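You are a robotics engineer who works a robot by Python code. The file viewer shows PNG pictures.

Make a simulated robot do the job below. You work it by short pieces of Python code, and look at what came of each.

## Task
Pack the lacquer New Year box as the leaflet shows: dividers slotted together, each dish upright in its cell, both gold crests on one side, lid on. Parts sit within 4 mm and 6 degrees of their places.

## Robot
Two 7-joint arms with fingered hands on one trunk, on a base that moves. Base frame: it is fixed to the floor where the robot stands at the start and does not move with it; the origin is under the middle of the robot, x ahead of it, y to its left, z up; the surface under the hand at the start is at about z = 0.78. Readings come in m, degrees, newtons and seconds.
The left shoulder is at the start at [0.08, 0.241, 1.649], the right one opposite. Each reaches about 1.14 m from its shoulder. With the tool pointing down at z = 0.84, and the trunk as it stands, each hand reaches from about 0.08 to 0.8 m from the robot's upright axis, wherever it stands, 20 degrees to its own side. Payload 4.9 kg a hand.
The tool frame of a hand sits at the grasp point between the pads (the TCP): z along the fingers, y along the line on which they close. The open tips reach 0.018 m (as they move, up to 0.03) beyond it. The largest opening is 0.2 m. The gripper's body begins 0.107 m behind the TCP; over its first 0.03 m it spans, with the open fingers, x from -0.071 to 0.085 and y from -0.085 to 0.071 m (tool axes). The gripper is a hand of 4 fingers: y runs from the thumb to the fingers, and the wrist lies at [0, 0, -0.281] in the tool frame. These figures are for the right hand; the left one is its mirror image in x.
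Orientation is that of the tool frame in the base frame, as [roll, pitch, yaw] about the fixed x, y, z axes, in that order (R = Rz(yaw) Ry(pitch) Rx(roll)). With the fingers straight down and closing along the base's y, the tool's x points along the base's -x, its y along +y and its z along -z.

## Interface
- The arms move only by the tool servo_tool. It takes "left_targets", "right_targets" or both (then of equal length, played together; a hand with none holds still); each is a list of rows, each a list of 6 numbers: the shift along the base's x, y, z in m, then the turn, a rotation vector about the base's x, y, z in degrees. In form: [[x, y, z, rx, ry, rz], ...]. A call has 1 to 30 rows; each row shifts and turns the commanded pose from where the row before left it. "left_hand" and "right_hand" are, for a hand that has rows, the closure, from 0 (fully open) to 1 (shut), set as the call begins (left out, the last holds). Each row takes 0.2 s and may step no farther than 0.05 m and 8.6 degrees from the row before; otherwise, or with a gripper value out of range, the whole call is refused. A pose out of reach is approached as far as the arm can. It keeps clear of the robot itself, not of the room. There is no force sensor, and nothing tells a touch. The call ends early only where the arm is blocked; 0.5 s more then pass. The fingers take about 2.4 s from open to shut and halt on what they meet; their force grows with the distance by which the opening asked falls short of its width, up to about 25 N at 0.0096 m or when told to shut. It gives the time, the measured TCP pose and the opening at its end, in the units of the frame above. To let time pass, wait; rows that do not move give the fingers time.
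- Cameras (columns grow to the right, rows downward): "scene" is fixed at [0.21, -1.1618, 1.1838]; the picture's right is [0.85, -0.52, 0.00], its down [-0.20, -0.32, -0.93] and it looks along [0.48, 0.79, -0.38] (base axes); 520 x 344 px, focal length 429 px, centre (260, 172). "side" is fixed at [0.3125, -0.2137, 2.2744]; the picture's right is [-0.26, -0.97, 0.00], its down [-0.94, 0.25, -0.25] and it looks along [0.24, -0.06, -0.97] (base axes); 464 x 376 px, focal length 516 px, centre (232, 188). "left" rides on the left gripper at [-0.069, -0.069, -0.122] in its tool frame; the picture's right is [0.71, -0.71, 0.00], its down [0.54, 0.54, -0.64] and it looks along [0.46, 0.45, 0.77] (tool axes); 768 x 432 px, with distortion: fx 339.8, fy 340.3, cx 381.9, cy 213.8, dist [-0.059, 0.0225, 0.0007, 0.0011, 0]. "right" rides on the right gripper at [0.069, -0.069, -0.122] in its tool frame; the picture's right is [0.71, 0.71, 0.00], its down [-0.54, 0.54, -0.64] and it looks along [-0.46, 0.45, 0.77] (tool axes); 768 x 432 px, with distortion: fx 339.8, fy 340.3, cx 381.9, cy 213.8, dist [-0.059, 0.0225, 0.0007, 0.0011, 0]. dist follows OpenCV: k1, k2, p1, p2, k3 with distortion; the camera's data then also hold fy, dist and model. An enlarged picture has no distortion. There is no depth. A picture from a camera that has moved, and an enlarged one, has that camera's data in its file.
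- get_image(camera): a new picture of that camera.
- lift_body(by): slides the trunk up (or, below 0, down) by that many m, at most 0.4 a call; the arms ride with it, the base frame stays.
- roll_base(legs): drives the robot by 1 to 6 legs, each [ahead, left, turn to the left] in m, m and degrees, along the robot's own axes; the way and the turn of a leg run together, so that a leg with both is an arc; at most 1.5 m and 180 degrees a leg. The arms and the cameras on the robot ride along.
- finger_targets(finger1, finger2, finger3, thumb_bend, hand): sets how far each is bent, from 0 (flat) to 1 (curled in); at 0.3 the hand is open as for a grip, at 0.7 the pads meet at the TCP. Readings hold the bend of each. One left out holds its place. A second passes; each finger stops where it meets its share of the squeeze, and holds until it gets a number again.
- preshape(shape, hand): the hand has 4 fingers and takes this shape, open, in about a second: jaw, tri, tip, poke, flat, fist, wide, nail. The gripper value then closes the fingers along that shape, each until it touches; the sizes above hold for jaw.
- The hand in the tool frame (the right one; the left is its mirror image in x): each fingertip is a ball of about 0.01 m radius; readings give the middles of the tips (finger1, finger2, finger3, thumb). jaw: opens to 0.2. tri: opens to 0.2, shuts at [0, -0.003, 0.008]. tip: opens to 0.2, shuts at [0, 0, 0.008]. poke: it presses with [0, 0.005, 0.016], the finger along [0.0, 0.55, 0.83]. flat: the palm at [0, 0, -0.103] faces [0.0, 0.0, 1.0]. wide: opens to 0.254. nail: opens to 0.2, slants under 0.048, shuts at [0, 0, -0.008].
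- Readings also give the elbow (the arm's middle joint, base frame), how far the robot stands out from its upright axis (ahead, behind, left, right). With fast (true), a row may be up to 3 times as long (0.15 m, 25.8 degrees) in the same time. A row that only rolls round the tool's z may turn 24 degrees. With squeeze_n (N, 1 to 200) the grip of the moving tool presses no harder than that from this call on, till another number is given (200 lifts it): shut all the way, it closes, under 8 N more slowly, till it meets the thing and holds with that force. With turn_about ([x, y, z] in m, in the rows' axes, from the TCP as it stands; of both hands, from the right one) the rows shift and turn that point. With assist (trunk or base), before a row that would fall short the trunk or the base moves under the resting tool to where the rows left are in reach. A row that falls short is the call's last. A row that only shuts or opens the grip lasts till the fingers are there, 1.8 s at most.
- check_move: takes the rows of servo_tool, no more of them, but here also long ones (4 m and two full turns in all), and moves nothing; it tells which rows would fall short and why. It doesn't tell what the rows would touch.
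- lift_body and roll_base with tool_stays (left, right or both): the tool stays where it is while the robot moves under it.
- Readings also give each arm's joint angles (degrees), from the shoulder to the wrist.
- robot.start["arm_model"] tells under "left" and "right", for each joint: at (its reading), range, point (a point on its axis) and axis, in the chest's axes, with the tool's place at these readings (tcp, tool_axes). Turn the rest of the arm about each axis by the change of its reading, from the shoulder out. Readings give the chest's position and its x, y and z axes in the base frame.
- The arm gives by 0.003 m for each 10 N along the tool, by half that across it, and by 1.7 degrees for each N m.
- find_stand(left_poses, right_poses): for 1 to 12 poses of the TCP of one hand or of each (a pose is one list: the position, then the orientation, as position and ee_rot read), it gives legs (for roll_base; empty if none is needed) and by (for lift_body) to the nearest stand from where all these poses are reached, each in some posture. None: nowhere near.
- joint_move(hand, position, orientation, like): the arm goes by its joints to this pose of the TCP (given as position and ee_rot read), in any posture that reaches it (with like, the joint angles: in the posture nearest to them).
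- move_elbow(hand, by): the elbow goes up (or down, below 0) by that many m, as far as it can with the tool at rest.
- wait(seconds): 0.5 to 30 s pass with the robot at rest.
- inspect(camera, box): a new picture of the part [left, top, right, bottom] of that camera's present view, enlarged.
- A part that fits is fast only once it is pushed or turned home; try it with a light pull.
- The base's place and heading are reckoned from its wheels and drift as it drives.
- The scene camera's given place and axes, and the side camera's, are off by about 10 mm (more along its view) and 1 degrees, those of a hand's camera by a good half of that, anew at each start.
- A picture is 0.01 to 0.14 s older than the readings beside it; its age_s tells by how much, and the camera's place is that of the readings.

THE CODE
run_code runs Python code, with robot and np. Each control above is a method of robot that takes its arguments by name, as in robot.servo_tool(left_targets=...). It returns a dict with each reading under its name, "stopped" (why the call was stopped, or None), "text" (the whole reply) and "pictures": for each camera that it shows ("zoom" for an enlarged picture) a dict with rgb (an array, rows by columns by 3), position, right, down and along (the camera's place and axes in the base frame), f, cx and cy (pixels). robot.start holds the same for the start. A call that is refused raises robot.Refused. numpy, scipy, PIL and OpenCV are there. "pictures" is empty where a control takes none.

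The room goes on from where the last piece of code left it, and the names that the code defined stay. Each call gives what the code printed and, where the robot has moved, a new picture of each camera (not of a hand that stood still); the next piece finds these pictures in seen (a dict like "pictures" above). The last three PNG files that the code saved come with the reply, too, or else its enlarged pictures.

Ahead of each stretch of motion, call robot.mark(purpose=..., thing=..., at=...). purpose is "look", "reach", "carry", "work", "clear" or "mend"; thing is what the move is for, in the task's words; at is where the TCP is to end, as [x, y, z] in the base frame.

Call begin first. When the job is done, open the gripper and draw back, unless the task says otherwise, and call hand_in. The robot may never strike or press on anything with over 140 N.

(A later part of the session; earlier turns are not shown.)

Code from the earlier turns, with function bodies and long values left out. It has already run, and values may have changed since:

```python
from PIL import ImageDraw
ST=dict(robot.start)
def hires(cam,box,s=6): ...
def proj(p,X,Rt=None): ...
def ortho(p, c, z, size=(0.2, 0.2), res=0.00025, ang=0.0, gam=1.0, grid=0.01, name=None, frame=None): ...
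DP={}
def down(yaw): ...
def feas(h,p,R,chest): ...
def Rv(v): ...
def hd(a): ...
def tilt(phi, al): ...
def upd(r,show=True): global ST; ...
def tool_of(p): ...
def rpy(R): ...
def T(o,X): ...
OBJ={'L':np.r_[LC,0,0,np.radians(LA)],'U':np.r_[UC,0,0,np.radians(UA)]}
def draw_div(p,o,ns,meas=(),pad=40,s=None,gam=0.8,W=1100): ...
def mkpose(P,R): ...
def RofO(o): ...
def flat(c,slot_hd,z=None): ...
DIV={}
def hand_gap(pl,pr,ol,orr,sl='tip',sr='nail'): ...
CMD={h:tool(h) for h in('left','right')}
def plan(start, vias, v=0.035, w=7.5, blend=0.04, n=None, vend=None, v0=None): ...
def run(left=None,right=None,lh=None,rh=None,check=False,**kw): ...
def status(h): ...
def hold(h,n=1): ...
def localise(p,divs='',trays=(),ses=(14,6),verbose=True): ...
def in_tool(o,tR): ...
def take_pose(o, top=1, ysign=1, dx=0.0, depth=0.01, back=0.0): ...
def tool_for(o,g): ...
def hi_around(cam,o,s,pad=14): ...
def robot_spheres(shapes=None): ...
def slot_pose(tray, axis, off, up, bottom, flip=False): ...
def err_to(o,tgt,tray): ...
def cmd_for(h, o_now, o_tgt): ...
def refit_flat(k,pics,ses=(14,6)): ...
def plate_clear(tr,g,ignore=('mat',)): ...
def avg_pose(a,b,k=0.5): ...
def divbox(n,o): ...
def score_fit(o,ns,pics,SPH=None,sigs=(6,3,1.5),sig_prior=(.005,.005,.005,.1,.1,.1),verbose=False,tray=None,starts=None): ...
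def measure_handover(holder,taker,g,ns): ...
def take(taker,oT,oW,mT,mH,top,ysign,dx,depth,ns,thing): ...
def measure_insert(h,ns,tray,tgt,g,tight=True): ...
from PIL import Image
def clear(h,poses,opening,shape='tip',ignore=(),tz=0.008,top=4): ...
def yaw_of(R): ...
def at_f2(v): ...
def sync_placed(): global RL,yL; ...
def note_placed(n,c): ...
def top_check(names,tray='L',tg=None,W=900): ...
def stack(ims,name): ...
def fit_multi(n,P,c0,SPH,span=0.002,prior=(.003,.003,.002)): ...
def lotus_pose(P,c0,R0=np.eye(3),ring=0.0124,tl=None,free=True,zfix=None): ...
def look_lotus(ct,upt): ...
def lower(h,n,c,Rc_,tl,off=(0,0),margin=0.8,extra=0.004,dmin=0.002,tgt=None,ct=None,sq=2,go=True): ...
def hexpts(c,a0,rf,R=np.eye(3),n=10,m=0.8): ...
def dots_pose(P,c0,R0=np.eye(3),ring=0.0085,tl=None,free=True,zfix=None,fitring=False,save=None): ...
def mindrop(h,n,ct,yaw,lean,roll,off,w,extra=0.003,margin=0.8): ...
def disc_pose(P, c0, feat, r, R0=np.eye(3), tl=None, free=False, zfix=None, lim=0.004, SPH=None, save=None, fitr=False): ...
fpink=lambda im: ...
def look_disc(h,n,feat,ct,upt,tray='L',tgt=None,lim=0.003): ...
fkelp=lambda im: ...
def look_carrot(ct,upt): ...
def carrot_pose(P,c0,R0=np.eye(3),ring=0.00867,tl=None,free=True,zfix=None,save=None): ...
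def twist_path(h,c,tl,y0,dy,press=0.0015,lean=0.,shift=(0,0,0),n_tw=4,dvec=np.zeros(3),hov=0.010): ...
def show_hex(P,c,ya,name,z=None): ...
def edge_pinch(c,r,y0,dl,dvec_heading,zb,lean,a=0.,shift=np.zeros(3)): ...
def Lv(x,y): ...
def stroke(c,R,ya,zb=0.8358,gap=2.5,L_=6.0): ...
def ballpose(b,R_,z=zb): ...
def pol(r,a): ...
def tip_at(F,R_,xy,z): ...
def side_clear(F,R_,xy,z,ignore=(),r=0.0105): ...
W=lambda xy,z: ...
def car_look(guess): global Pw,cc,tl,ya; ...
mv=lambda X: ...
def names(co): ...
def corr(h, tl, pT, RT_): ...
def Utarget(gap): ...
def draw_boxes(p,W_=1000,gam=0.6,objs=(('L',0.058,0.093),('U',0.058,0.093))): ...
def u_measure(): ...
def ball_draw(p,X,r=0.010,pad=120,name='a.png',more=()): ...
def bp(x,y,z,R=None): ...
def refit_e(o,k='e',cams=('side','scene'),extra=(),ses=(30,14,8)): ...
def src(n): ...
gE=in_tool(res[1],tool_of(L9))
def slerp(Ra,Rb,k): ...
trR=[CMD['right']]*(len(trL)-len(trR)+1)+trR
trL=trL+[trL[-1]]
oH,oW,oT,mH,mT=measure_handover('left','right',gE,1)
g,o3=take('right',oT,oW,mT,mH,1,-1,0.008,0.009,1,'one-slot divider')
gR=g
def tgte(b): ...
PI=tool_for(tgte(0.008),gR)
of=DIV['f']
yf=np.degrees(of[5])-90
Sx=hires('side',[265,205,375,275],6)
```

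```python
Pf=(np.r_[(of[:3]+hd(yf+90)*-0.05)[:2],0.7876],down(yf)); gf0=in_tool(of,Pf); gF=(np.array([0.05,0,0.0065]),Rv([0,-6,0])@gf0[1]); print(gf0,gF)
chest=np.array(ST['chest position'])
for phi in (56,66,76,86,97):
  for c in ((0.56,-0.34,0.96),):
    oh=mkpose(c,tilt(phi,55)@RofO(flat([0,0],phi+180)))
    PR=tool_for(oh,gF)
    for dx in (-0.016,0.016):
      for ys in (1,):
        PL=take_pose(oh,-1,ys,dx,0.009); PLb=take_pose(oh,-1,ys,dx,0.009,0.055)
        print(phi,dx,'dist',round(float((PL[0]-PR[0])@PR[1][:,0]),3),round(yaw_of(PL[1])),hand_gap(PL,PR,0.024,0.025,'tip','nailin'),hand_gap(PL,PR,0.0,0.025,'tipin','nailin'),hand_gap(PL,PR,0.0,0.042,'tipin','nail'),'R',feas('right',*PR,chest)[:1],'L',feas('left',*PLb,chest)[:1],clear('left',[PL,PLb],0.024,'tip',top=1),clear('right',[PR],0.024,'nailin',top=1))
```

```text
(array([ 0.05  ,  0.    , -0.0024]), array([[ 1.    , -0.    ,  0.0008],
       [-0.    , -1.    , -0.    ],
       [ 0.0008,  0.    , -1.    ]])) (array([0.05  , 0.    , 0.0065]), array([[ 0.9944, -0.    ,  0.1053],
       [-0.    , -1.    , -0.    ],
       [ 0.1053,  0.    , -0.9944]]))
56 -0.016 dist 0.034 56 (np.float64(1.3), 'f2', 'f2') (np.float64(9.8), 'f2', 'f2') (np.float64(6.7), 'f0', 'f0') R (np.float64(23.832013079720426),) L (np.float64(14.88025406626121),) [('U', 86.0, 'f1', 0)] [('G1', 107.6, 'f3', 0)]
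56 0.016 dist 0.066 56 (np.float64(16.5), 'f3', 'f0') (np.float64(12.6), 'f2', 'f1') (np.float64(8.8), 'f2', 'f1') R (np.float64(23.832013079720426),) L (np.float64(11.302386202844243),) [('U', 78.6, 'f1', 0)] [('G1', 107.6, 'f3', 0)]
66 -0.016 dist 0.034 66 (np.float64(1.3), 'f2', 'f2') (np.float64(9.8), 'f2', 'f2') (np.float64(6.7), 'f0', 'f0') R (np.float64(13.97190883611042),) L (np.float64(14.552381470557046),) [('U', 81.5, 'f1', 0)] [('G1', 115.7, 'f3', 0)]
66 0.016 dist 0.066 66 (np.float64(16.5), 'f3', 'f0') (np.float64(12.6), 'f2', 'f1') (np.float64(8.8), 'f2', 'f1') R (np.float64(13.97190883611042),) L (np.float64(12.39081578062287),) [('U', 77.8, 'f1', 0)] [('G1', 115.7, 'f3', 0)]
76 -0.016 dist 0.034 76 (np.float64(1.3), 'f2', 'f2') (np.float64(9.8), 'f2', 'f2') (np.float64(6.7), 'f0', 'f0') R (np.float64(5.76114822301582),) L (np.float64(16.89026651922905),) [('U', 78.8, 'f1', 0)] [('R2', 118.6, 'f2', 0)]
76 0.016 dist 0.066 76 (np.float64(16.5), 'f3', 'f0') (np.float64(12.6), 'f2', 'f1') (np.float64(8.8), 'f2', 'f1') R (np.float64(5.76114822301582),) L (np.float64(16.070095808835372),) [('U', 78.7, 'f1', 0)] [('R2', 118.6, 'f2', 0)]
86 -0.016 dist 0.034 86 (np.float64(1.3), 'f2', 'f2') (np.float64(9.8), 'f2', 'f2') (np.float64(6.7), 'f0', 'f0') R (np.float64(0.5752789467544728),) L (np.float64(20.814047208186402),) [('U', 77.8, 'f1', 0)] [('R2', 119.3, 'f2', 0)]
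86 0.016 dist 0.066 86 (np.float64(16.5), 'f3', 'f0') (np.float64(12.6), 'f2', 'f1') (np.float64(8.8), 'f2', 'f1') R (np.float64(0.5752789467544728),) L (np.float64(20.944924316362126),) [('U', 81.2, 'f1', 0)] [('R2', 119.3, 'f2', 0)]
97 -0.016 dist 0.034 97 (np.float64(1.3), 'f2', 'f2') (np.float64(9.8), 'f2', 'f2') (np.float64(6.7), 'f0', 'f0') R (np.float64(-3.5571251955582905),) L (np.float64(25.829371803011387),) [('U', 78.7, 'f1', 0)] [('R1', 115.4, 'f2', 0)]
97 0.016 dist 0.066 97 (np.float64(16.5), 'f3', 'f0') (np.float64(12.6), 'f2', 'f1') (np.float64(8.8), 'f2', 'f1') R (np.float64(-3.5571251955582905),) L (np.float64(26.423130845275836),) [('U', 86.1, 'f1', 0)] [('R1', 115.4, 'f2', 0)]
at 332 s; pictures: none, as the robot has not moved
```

```python
ohF=mkpose((0.56,-0.34,0.96),tilt(56,55)@RofO(flat([0,0],56+180))); PLf0=take_pose(ohF,-1,1,0.016,0.009,0.055)
p0,R0c=CMD['left']; PY=(np.array([0.66,0.20,1.03]),tilt(-100,12)@down(15))
trL=plan(CMD['left'],[(p0-R0c[:,2]*0.10,R0c),(np.array([0.63,-0.02,1.06]),tilt(-97,35)@down(-60)),PY],v=0.04,w=8.3,blend=0.03)
p1,R1c=CMD['right']
trR=[CMD['right']]*7+plan(CMD['right'],[(PI[0]+[-0.005,-0.035,0.03],slerp(R1c,PI[1],0.85)),PI],v=0.028,w=6,blend=0.03)
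N=max(len(trL),len(trR)); print(len(trL),len(trR)); trL+= [trL[-1]]*(N-len(trL)); trR+=[trR[-1]]*(N-len(trR))
print(N,clear('left',trL,0.042,'nail'),clear('right',trR,0.0,'tipin'),plate_clear(trR,gR))
print([float(hand_gap(a,b,0.042,0.0,'nail','tipin')[0]) for a,b in zip(trL,trR)])
r=run(left=trL,right=trR,check=True)
```

```text
21 18
21 [('U', 19.7, 'f3', 1), ('L', 68.4, 'f3', 0), ('beans', 89.3, 'f3', 0), ('in4', 93.0, 'f3', 0)] [('U', 24.5, 'f2', 17), ('L', 79.6, 'f2', 17), ('roe', 91.1, 'f3', 17), ('kelp', 92.0, 'f1', 17)] (np.float64(0.008), 'U', 17)
[22.3, 32.2, 46.0, 74.3, 106.9, 141.4, 170.7, 183.9, 184.1, 171.5, 146.0, 120.0, 95.0, 72.9, 57.0, 58.4, 74.2, 93.4, 112.5, 125.4, 131.6]
every row is in reach
left fingertips at the last pose, as now bent (base frame): [[0.693, 0.086, 1.048], [0.681, 0.209, 1.035], [0.629, 0.315, 1.002], [0.64, 0.197, 1.038]]
right fingertips at the last pose, as now bent (base frame): [[0.445, -0.066, 0.943], [0.577, -0.091, 0.934], [0.704, -0.132, 0.947], [0.573, -0.107, 0.934]]
at 332 s; pictures: scene, side
```

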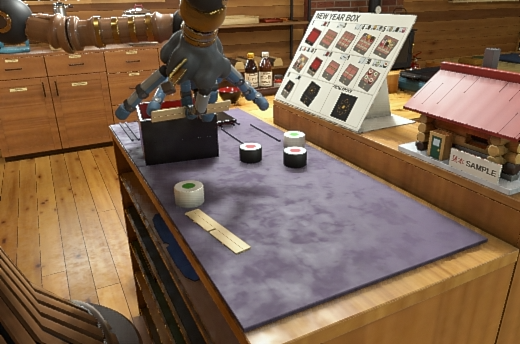

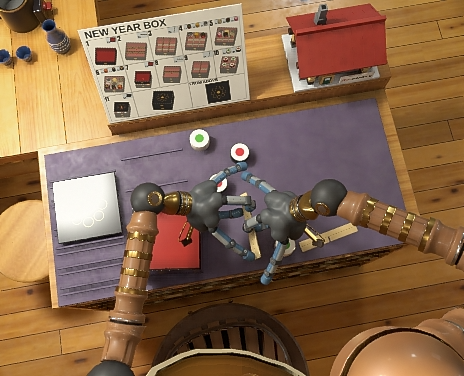

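```python
robot.mark(purpose='clear',thing='one-slot divider',at=PY[0].tolist())
run(left=hold('left'),lh=0.79)
robot.mark(purpose='carry',thing='one-slot divider',at=tool_for(tgte(-0.0527),gR)[0].tolist())
run(left=trL,right=trR)
o,oA,oC,tl=measure_insert('right',1,'U',lambda:tgte(0.008),gR,tight=False)
print(in_tool(oC,tl))
```

```text
left t=333.3 [ 0.5821 -0.3266  0.952 ] err mm [ 1.   1.  -0.2] deg [-0.14  0.08 -0.07] open 0.0417 q [-23.2, 5.0, -0.4, 88.1, 55.8, -83.1, -78.2] chest z 1.5686
   tips [[-0.1436, 0.0, -0.0123], [-0.0007, 0.03, -0.008], [0.1433, 0.0, -0.0112], [0.0, -0.0305, -0.0087]] [0.0, 0.67, 0.0, 0.57]
left t=340.1 [0.6591 0.2027 1.0291] err mm [-0.9  2.7 -0.9] deg [-0.34 -0.11  0.2 ] open 0.0419 q [72.2, 23.1, -67.4, 107.7, 37.1, -115.3, 24.9] chest z 1.5694
   tips [[-0.1464, 0.0002, -0.0129], [-0.0008, 0.0309, -0.0074], [0.1449, -0.0002, -0.0127], [0.0, -0.0305, -0.0087]] [0.0, 0.67, 0.0, 0.57]
right t=340.1 [ 0.5743 -0.099   0.9418] err mm [ 1.3 -0.7  2.9] deg [ 0.09 -0.26  0.06] open 0.0011 q [33.0, 41.0, -102.5, 105.8, 38.9, -92.6, 0.8] chest z 1.5694
   tips [[0.1161, -0.001, 0.0052], [-0.0008, 0.0077, 0.0068], [-0.116, -0.0004, 0.0066], [-0.0005, -0.0085, 0.0073]] [0.26, 0.71, 0.26, 0.7]
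tray U [ 0.5805 -0.101   0.9037] moved mm [-0.05  0.07  0.04] deg 0.06 [('si+x', 0.3), ('si-x', 0.4), ('si+y', 0.0), ('sc-y', 0.3), ('sc-x', 0.5), ('sc+y', 0.3)]
dl [-1.2  1.1 -1.3] [-0.01  0.17  0.03] n 4 res 0.2 0.4
rigid (array([0.4 , 0.33, 1.32]), array([-0.07, -0.1 ,  0.04]))
hand (array([1.04, 0.02, 0.07]), array([ 0.88, -0.72, -0.77]))
all (array([0.75, 0.14, 0.6 ]), array([ 0.05, -0.77, -1.24]))
(array([-0.008 , -0.0008,  0.0131]), array([[ 0.9998, -0.0137, -0.0118],
       [ 0.0119,  0.0091,  0.9999],
       [-0.0136, -0.9999,  0.0092]]))
at 340 s; pictures: scene, right, left, side, z1.png, z2.png
```

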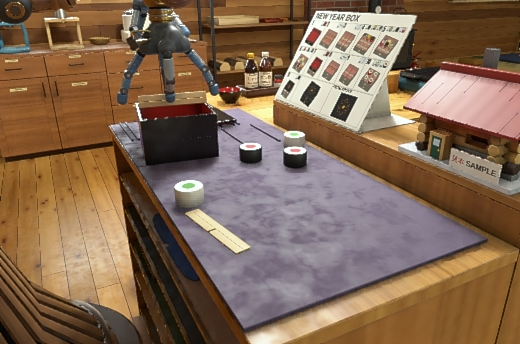

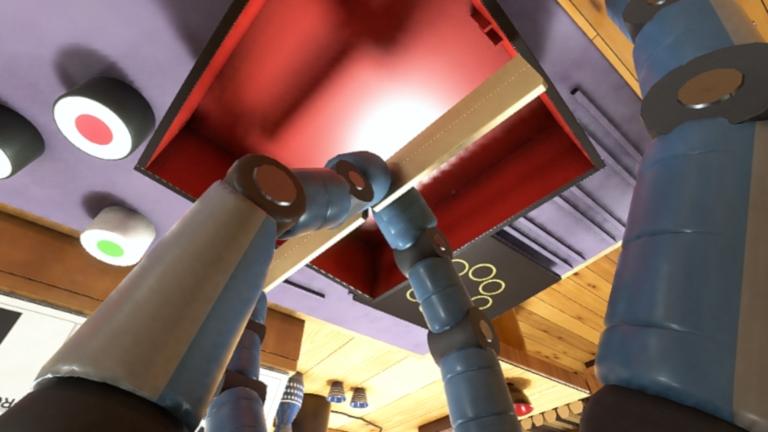

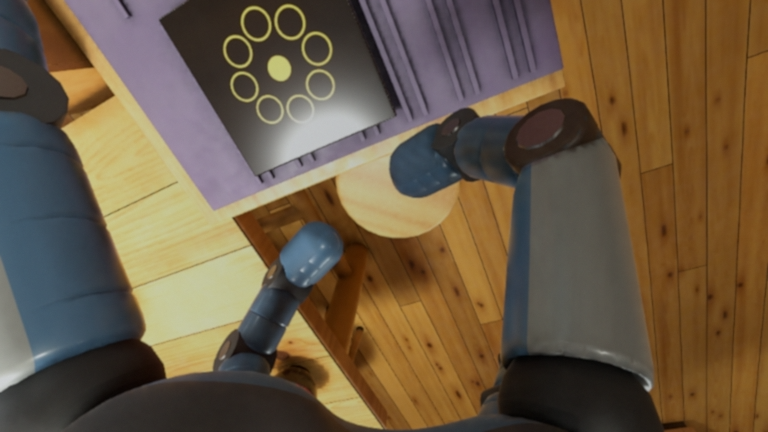

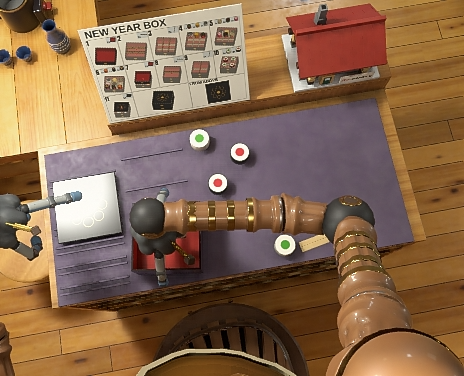

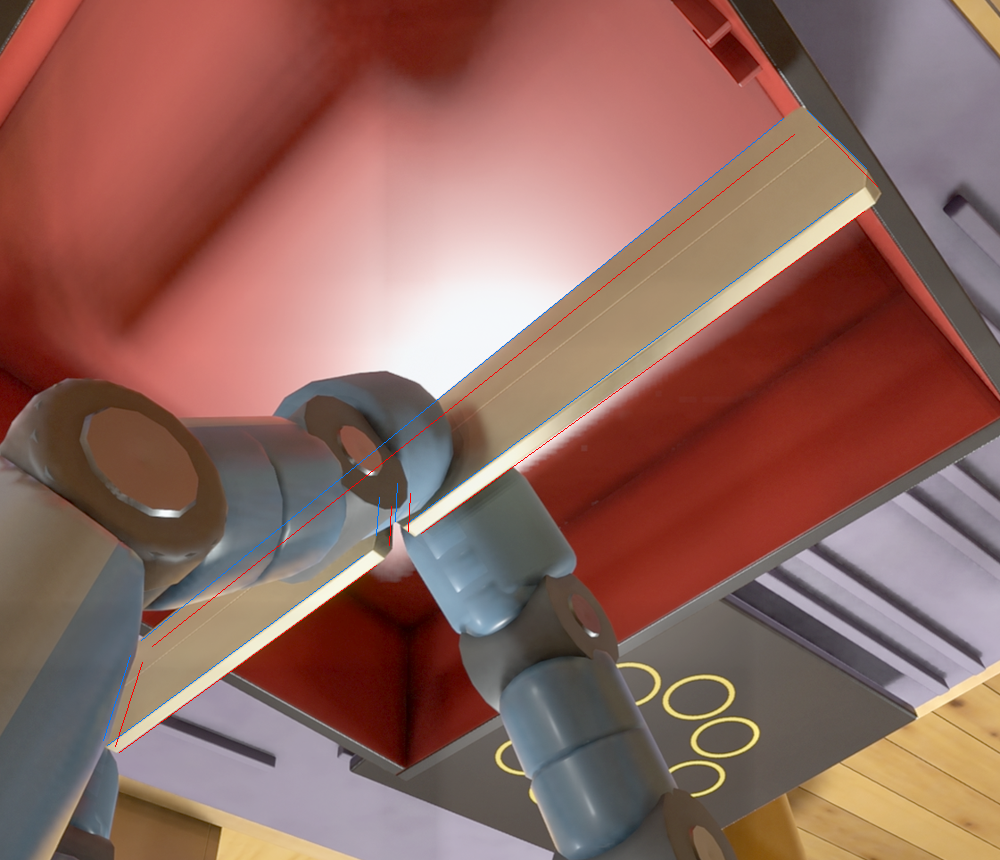

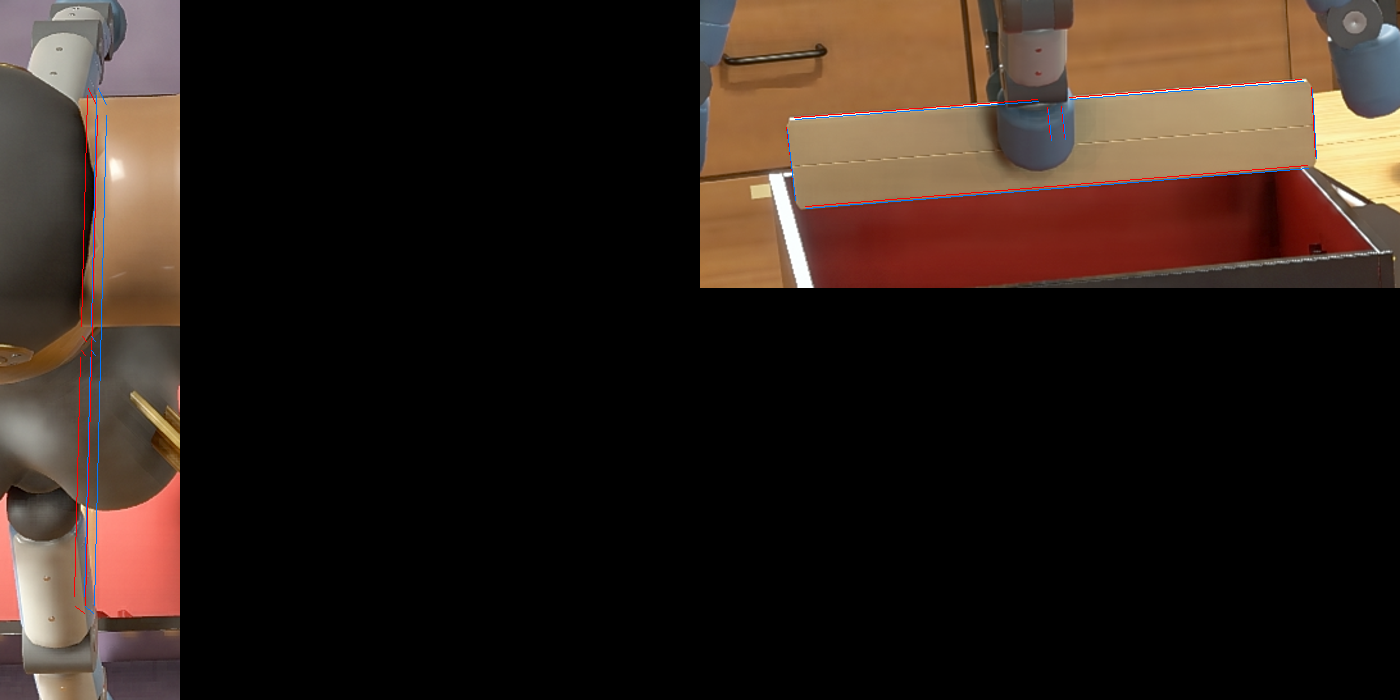

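```python
upd(robot.finger_targets(finger1=0.0,finger3=0.0,hand='right')); status('right')
oN=avg_pose(o,oC,0.7); oN[:3]=oC[:3]; gR=in_tool(oN,tl)
c1=cmd_for('right',oN,tgte(0.004)); c2=cmd_for('right',oN,tgte(-0.017))
robot.mark(purpose='work',thing='one-slot divider',at=(c2[0]-[0,0,0.0357]).tolist())
run(right=plan(CMD['right'],[c1,c2],v=0.008,w=2,blend=0.002,vend=0.002))
o,oA,oC,tl=measure_insert('right',1,'U',lambda:tgte(-0.017),gR,tight=True)
```

```text
right t=341.1 [ 0.5742 -0.0988  0.9418] err mm [ 1.2 -0.5  2.8] deg [ 0.07 -0.24  0.07] open 0.1236 q [32.9, 41.0, -102.5, 105.8, 38.9, -92.6, 0.8] chest z 1.5694
   tips [[0.1383, -0.0005, -0.0079], [-0.0002, 0.0083, 0.0076], [-0.1386, 0.0005, -0.009], [-0.0005, -0.0085, 0.0073]] [0.11, 0.71, 0.08, 0.7]
right t=342.2 [ 0.5736 -0.1005  0.9152] err mm [ 0.6 -1.4  1.8] deg [ 0.12 -0.06 -0.32] open 0.126 q [32.6, 40.2, -103.4, 102.6, 38.2, -90.3, -0.7] chest z 1.5694
   tips [[0.1394, -0.0002, -0.0106], [-0.0002, 0.0083, 0.0076], [-0.1397, -0.0002, -0.0105], [-0.0005, -0.0085, 0.0073]] [0.05, 0.71, 0.0, 0.7]
tray U [ 0.5805 -0.1011  0.9037] moved mm [ 0.04 -0.03  0.03] deg 0.02 [('si+x', 0.2), ('si-y', 3.0), ('si-x', 0.3), ('si+y', 0.2), ('sc+x', 0.4), ('sc-y', 0.1), ('sc-x', 1.8), ('sc+y', 0.4)]
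dl [0.5 1.3 0.2] [-0.04  0.18  0.1 ] n 4 res 0.23 0.4
rigid (array([-0.36, -1.  ,  0.27]), array([ 0.21,  0.05, -0.33]))
hand (array([-0.24, -0.73,  0.17]), array([ 0.13, -0.18, -0.32]))
all (array([-0.54, -0.57,  0.7 ]), array([ 0.31, -0.42, -0.26]))
at 342 s; pictures: scene, right, side, z1.png, z2.png
```

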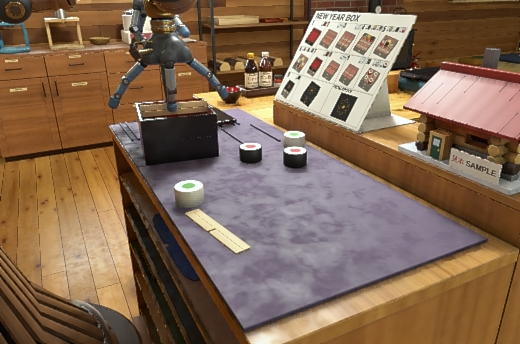

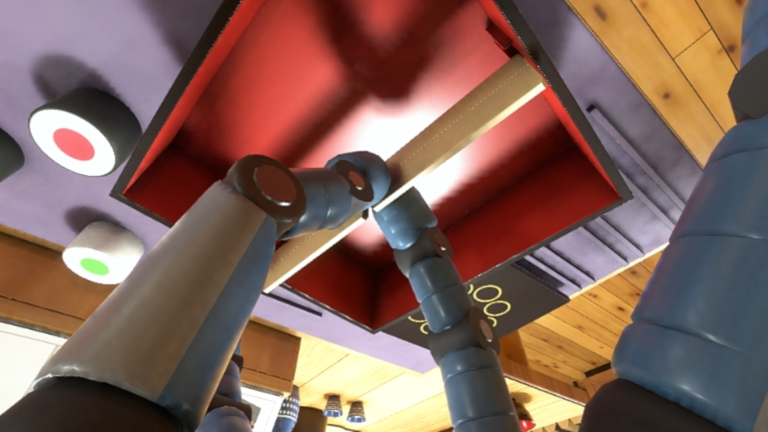

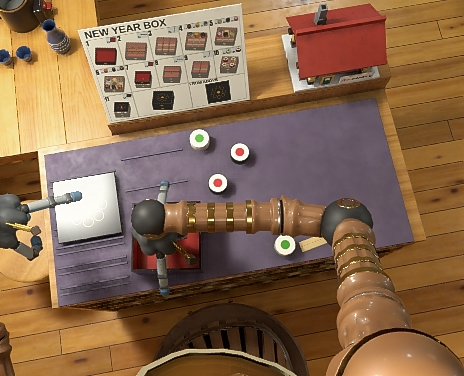

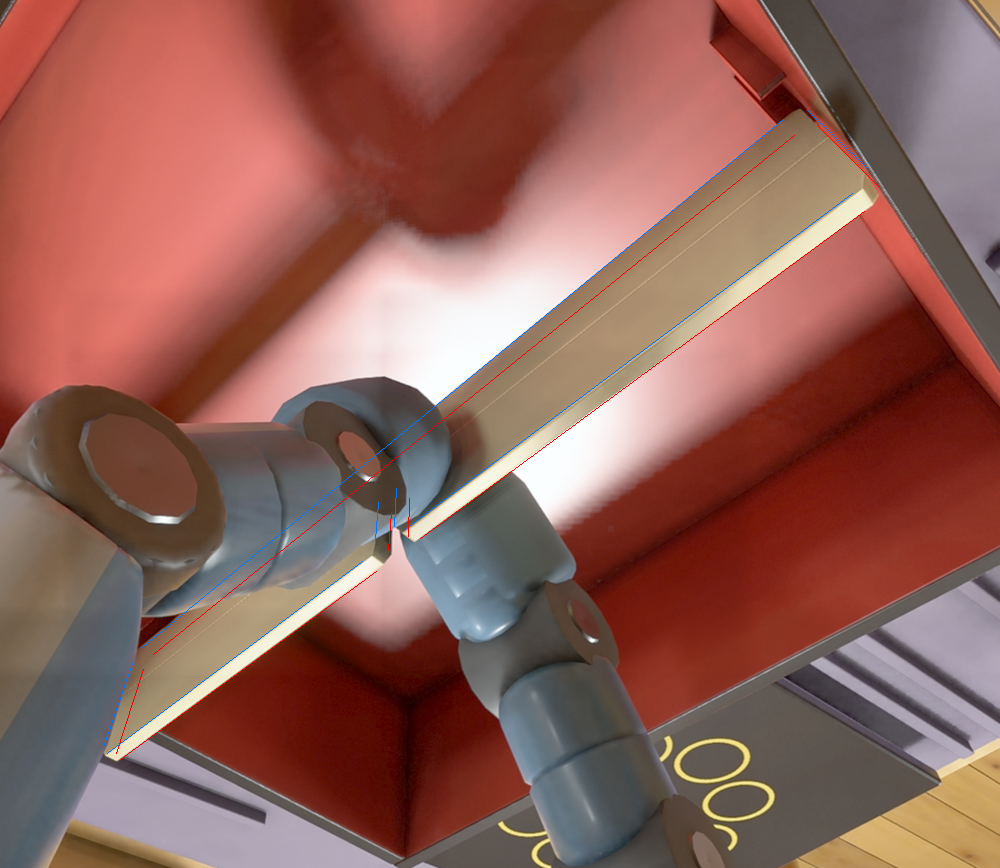

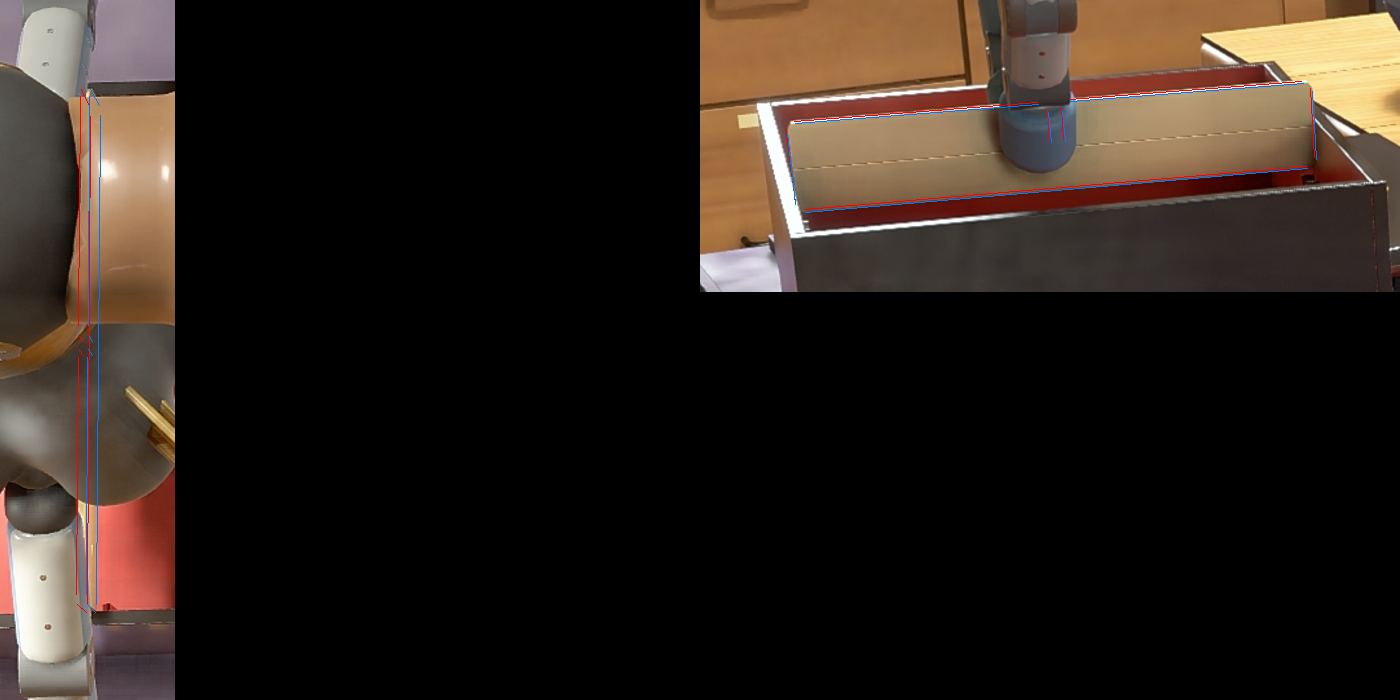

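```python
Pg=hires('right',[455,0,575,110],6); Pw=hires('right',[20,0,750,432],3); tl2=localise(Pw,trays=['U'],ses=(20,8,4)); Pg['dl']=Pw['dl']
im=Image.fromarray((255*(Pg['rgb']/255.)**0.6).astype(np.uint8)).resize((1080,990),Image.BICUBIC); d=ImageDraw.Draw(im); s=1.5
for z in (-0.023,-0.025,-0.053):
    for a in (-0.0016,0.0016):
        q=proj(Pg,T(OBJ['U'],np.array([[a,0.088,z],[a,0.083,z]])))*s; d.line(q.ravel().tolist(),fill=(0,255,255) if z>-0.024 else (0,255,0))
im.save('a.png')
```

```text
dl [0.6 1.2 0.2] [-0.03  0.19  0.12] n 4 res 0.21 0.4
at 342 s; pictures: a.png
```

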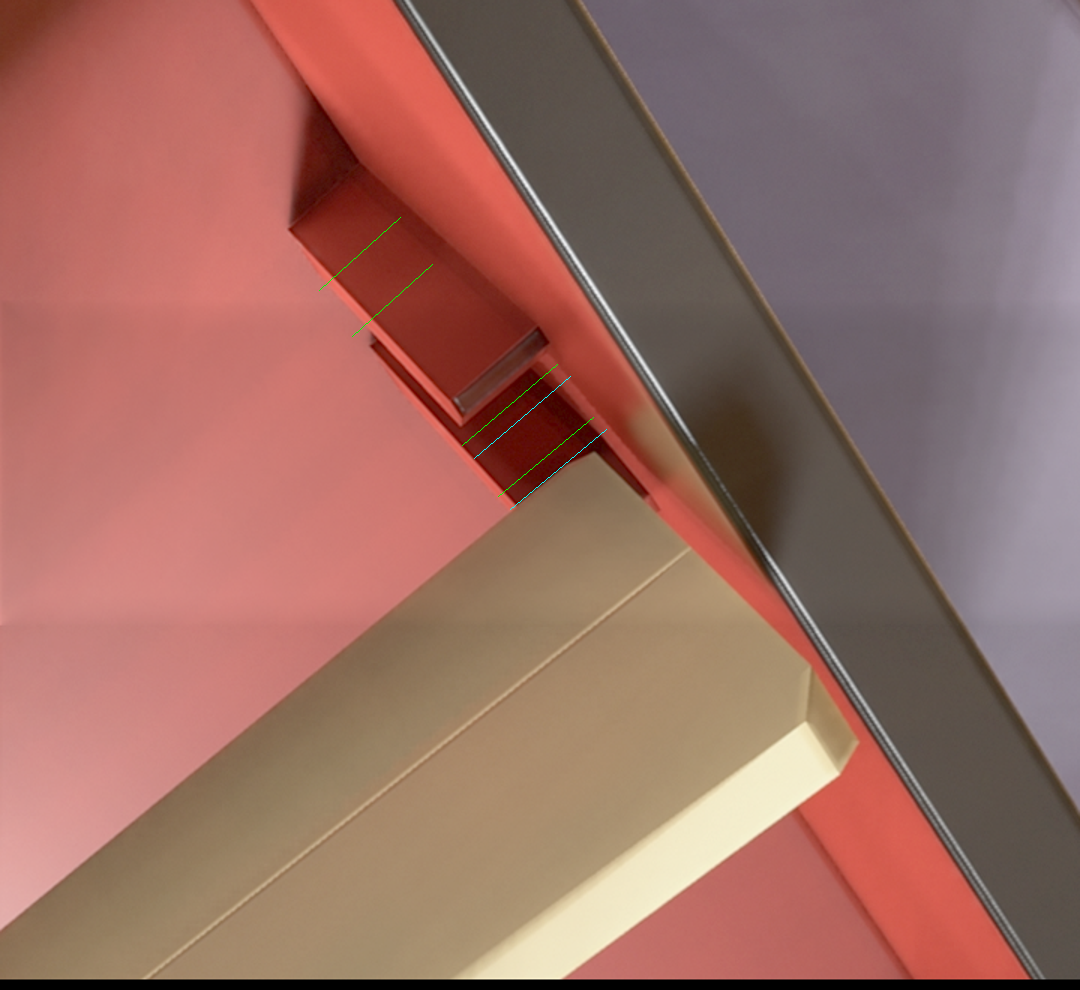

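```python
oN=avg_pose(o,oC,0.5); oN[:3]=(oC[:3]+oA[:3])/2
c1=cmd_for('right',oN,tgte(-0.021)); c2=cmd_for('right',oN,tgte(-0.0528))
run(right=plan(CMD['right'],[c1,c2],v=0.008,w=2,blend=0.002,vend=0.002))
o,oA,oC,tl=measure_insert('right',1,'U',lambda:tgte(-0.053),gR,tight=True)
```

```text
right t=343.6 [ 0.5747 -0.0986  0.8791] err mm [ 2.4 -0.1  2. ] deg [ 0.01 -0.05  0.05] open 0.126 q [32.1, 38.8, -104.9, 98.3, 36.2, -86.7, -2.2] chest z 1.5694
   tips [[0.1394, -0.0002, -0.0106], [-0.0002, 0.0083, 0.0076], [-0.1397, -0.0002, -0.0105], [-0.0005, -0.0085, 0.0073]] [0.05, 0.71, 0.0, 0.7]
tray U [ 0.5806 -0.101   0.9037] moved mm [0.02 0.03 0.02] deg -0.07 [('si+x', 0.4), ('si-y', 0.5), ('si-x', 0.7), ('si+y', 0.4), ('sc+x', 0.5), ('sc-y', 0.4), ('sc+y', 0.0)]
dl [-1.5  0.7  0.3] [-0.05  0.06 -0.09] n 4 res 0.09 0.2
rigid (array([ 0.46, -0.42,  0.53]), array([-0.2 ,  0.32,  0.21]))
hand (array([ 0.52, -0.12,  0.32]), array([-0.12, -0.42, -0.01]))
all (array([0.39, 0.17, 0.48]), array([-0.03, -0.4 ,  0.01]))
at 344 s; pictures: scene, right, side, z1.png, z2.png
```

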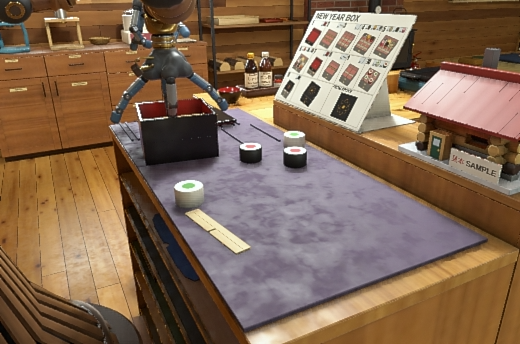

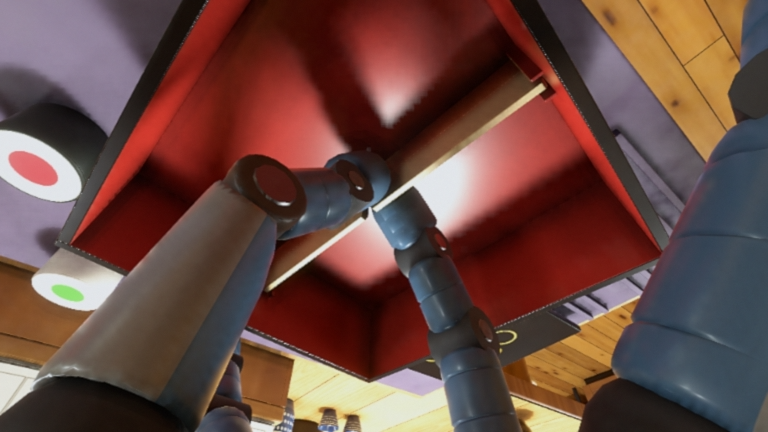

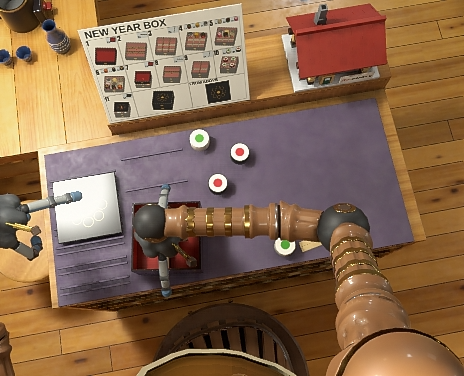

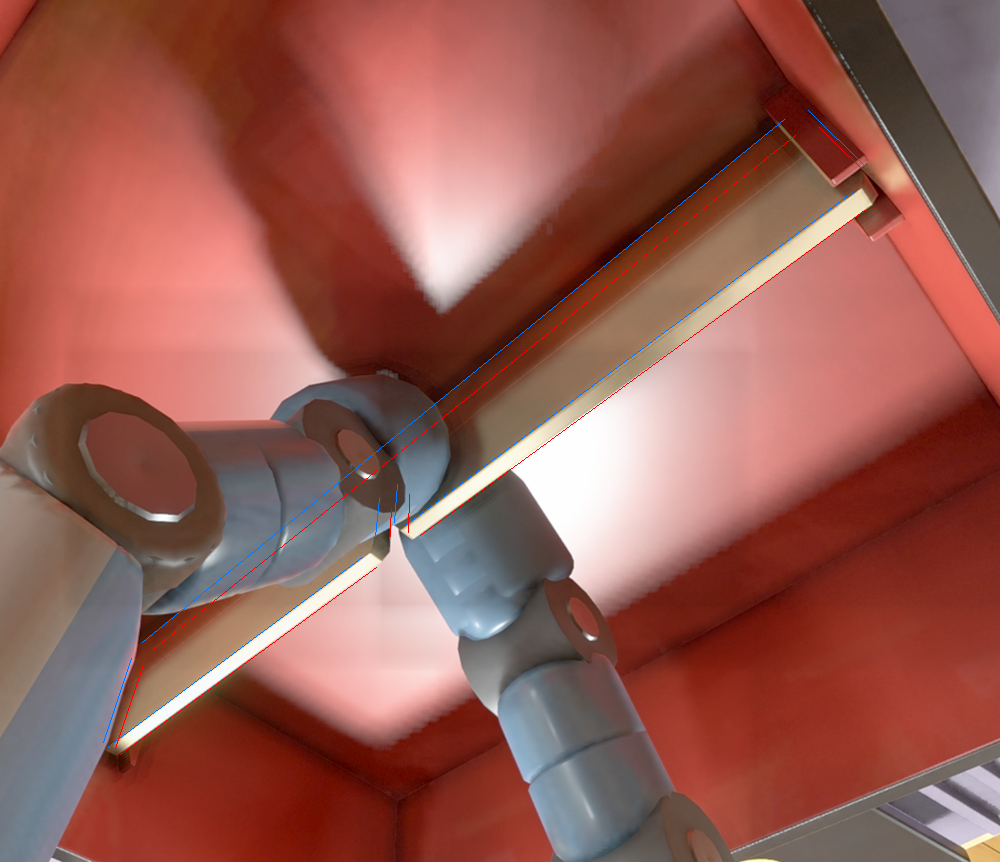

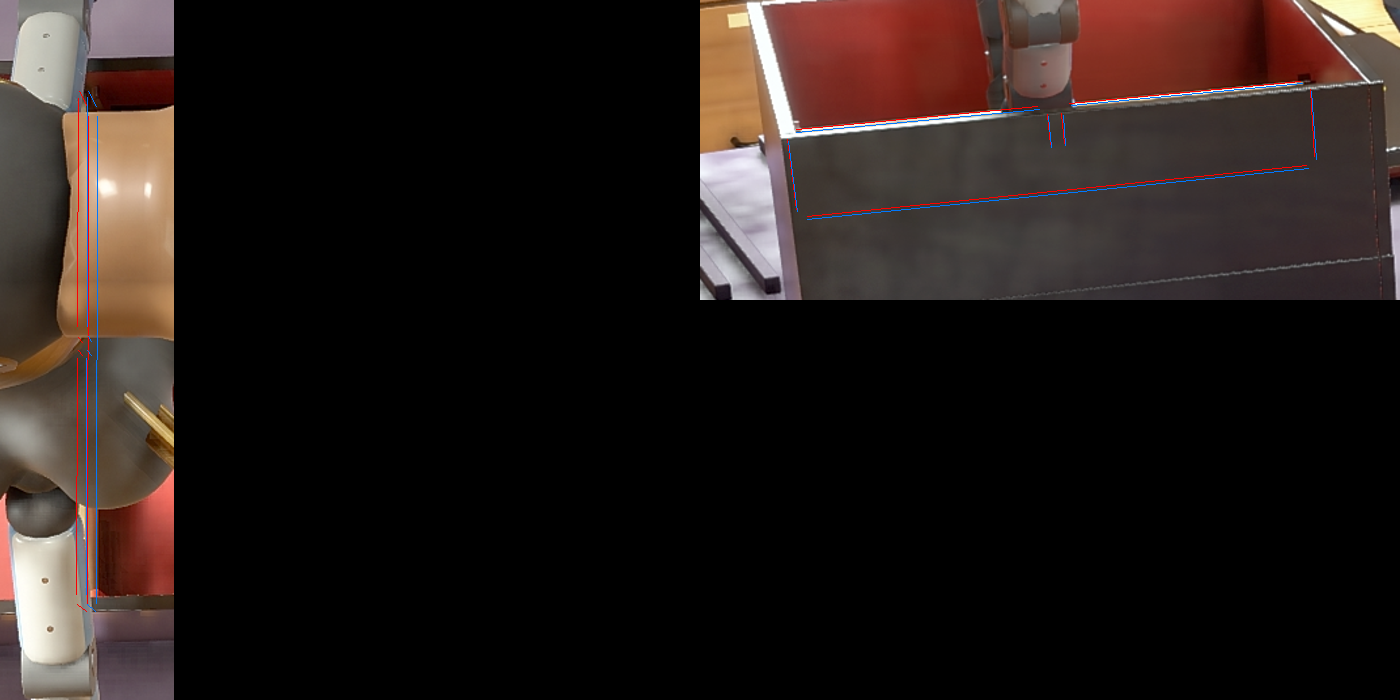

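```python
robot.mark(purpose='clear',thing='one-slot divider',at=(CMD['right'][0]+[0,0,0.07]).tolist())
run(right=hold('right'),rh=0.89)
divbox('in5',tgte(-0.053))
p0,R0c=CMD['right']
run(right=plan(CMD['right'],[(p0+[0,0,0.035],R0c),(p0+[-0.005,-0.02,0.072],R0c)],v=0.025,blend=0.015,vend=0.008))
robot.mark(purpose='reach',thing='last divider',at=Pf[0].tolist())
upd(robot.preshape(shape='nail',hand='right')); upd(robot.preshape(shape='tip',hand='left'))
Sx=hi_around('side',DIV['f'],6,20); Cx=hi_around('scene',DIV['f'],6,20); of=refit_flat('f',[Sx,Cx],(12,5)); print(of)
Pw=hires('right',[20,0,750,432],2); tl=localise(Pw,trays=['U'],ses=(20,8,4)); SPH=robot_spheres()
oe_=score_fit(tgte(-0.053),1,[Pw],SPH,(4,2),(.001,.001,.001,.03,.01,.01),tray='U'); print(err_to(oe_,tgte(-0.053),'U'))
draw_div(Pw,oe_,1,[],pad=100,W=1000,gam=0.6).save('a.png'); draw_div(Cx,of,1,[],pad=40,W=700).save('b.png')
yf=np.degrees(of[5])-90; Pf=(np.r_[(of[:3]+hd(yf+90)*-0.05)[:2],0.7876],down(yf)); hov=(Pf[0]+[0,0,0.020],Pf[1])
trR=plan(CMD['right'],[(np.array([0.53,-0.42,0.965]),down(30)),(Pf[0]+[0,0.0,0.09],Pf[1]),hov],v=0.045,w=7.5,blend=0.05,vend=0.003)
ops=np.clip(0.2-np.arange(0,len(trR))*0.2*0.2/2.6,0.04,1)
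print(len(trR),[clear('right',[p],o_,'nail',top=1)[0][:2] for p,o_ in zip(trR,ops)]); r=run(right=trR,check=True)
```

```text
right t=345.2 [ 0.5749 -0.0985  0.8791] err mm [2.6 0.  2. ] deg [ 0.05 -0.08  0.01] open 0.0208 q [32.1, 38.8, -104.9, 98.3, 36.2, -86.6, -2.1] chest z 1.5694
   tips [[0.1463, 0.0003, -0.0146], [-0.0004, 0.0198, 0.0079], [-0.1463, -0.0003, -0.0129], [0.0002, -0.0213, 0.0082]] [0.0, 0.66, 0.0, 0.66]
right t=346.6 [ 0.5679 -0.1199  0.9515] err mm [ 0.5 -1.3  2.4] deg [ 0.16 -0.19 -0.04] open 0.0209 q [36.1, 42.1, -104.5, 109.0, 39.3, -94.1, 0.2] chest z 1.5692
   tips [[0.147, 0.0001, -0.0126], [-0.0004, 0.0198, 0.0079], [-0.1463, -0.0003, -0.0129], [0.0002, -0.0213, 0.0082]] [0.0, 0.66, 0.0, 0.66]
f moved [-0.4 -0.1  0.2] -0.01 n 13 res 0.55
[ 0.474  -0.5466  0.7902 -0.0007  0.0006  1.6642]
dl [-0.4  1.3 -0.8] [ 0.    0.06 -0.05] n 4 res 0.19 0.3
(array([ 1.02,  0.67, -0.25]), array([ 0.63, -1.08,  0.46]))
17 [('U', 28.8), ('U', 45.2), ('in5', 53.8), ('U', 48.2), ('U', 36.0), ('U', 68.0), ('U', 94.4), ('G1', 118.8), ('G1', 111.7), ('G1', 105.6), ('G1', 91.2), ('G1', 72.2), ('G1', 52.5), ('G1', 28.4), ('G1', 10.2), ('G1', 4.5), ('G1', 4.5)]
every row is in reach
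right fingertips at the last pose, as now bent (base frame): [[0.467, -0.451, 0.822], [0.59, -0.587, 0.802], [0.494, -0.742, 0.823], [0.371, -0.607, 0.802]]
at 349 s; pictures: scene, right, left, side, a.png, b.png
```

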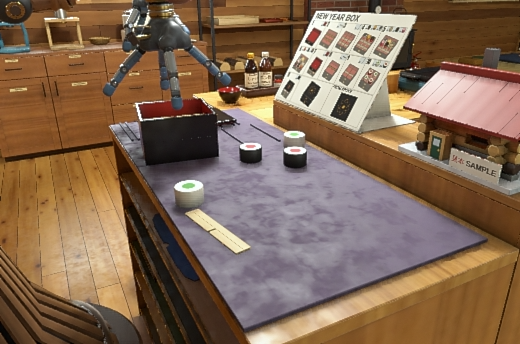

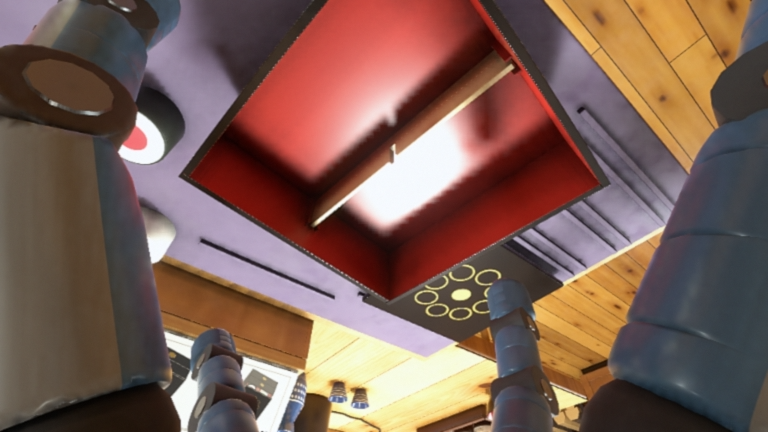

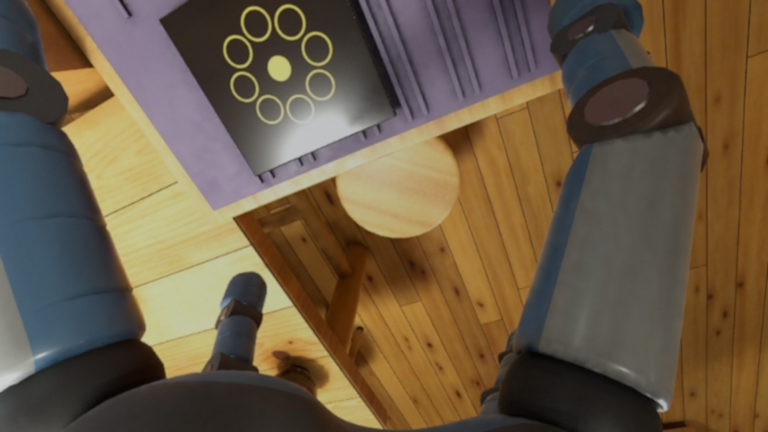

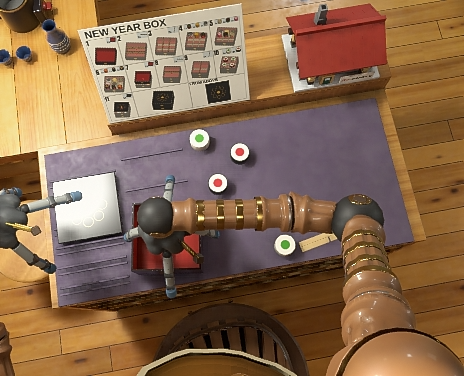

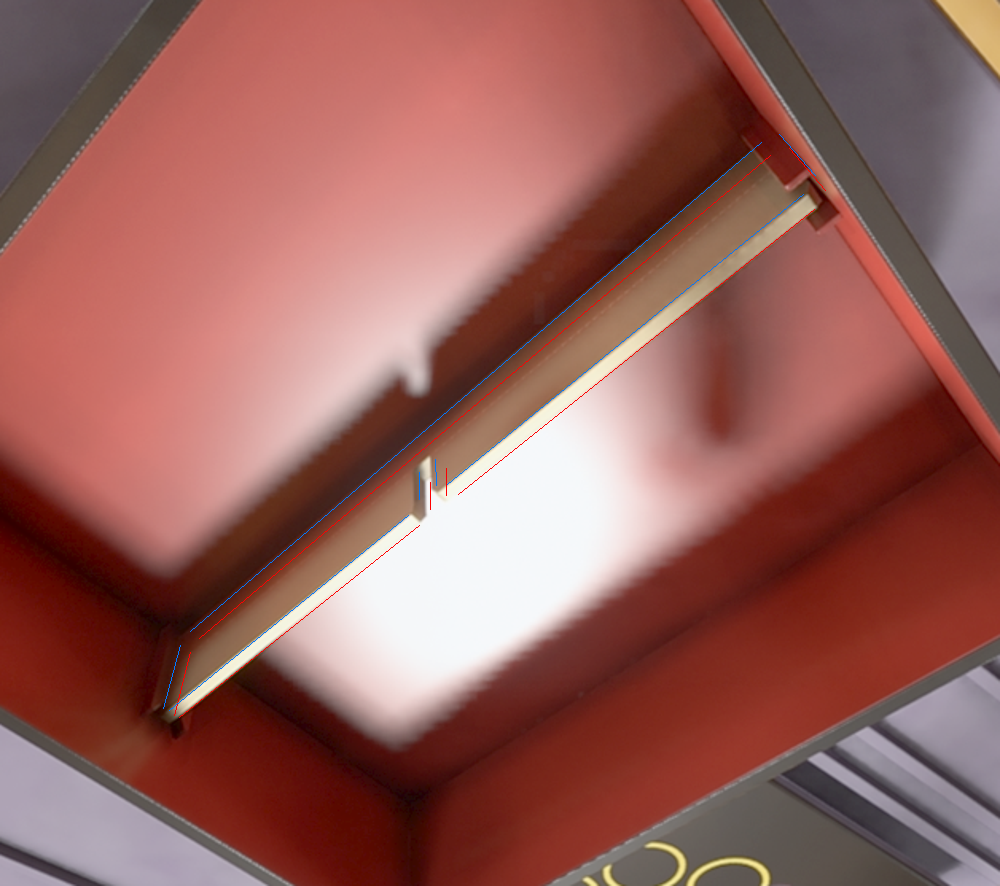

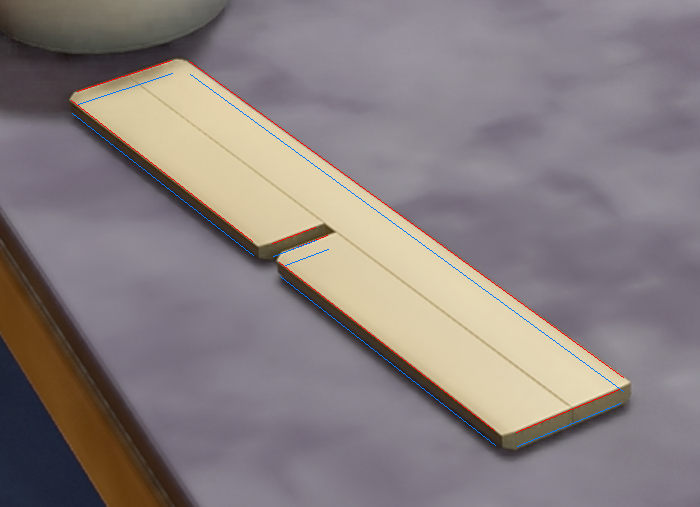

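```python
DIV['f']=of; divbox('div_f',of)
Pf=(np.r_[(of[:3]+hd(yf+90)*-0.054)[:2],0.7876],down(yf)); hov=(Pf[0]+[0,0,0.020],Pf[1])
trR=plan(CMD['right'],[(np.array([0.53,-0.42,0.965]),down(30)),(Pf[0]+[0,-0.004,0.09],Pf[1]),hov],v=0.045,w=7.5,blend=0.05,vend=0.003)
robot.mark(purpose='reach',thing='last divider',at=Pf[0].tolist())
run(right=trR,left=hold('left'),rh=0.80,lh=0.88)
R5=hires('right',[200,0,768,330],2); ob=refit_flat('f',[R5],(20,8)); g_=in_tool(ob,tool_of(R5)); print(g_[0]*1000,rpy(g_[1]))
draw_div(R5,ob,1,[],pad=150,W=1000).save('a.png')
Cx=hires('scene',[160,160,290,290],6); Image.fromarray(Cx['rgb']).save('b.png')
```

```text
left t=353.3 [0.6599 0.2008 1.0289] err mm [-0.1  0.8 -1.1] deg [-0.34 -0.17  0.2 ] open 0.0242 q [72.0, 23.3, -67.3, 107.5, 37.3, -115.3, 25.0] chest z 1.5703
   tips [[-0.1464, 0.0002, -0.0129], [0.0004, 0.021, 0.0079], [0.1447, -0.0003, -0.0118], [-0.0001, -0.0216, 0.0078]] [0.0, 0.65, 0.0, 0.65]
right t=353.3 [ 0.4809 -0.6019  0.811 ] err mm [ 1.9 -1.5  3.4] deg [ 0.05 -0.25 -0.  ] open 0.0402 q [96.7, 59.8, -135.0, 102.3, 44.4, -60.4, 25.7] chest z 1.5703
   tips [[0.147, 0.0001, -0.0126], [0.0007, 0.0298, -0.0081], [-0.1463, -0.0003, -0.0129], [0.0001, -0.0289, -0.0077]] [0.0, 0.68, 0.0, 0.57]
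f moved [ 0.9 -0.6  1.3] 0.25 n 6 res 0.33
[55.0125 -0.9362 19.5526] [-179.7537   -0.0907   -0.2502]
at 353 s; pictures: scene, right, left, side, a.png, b.png
```

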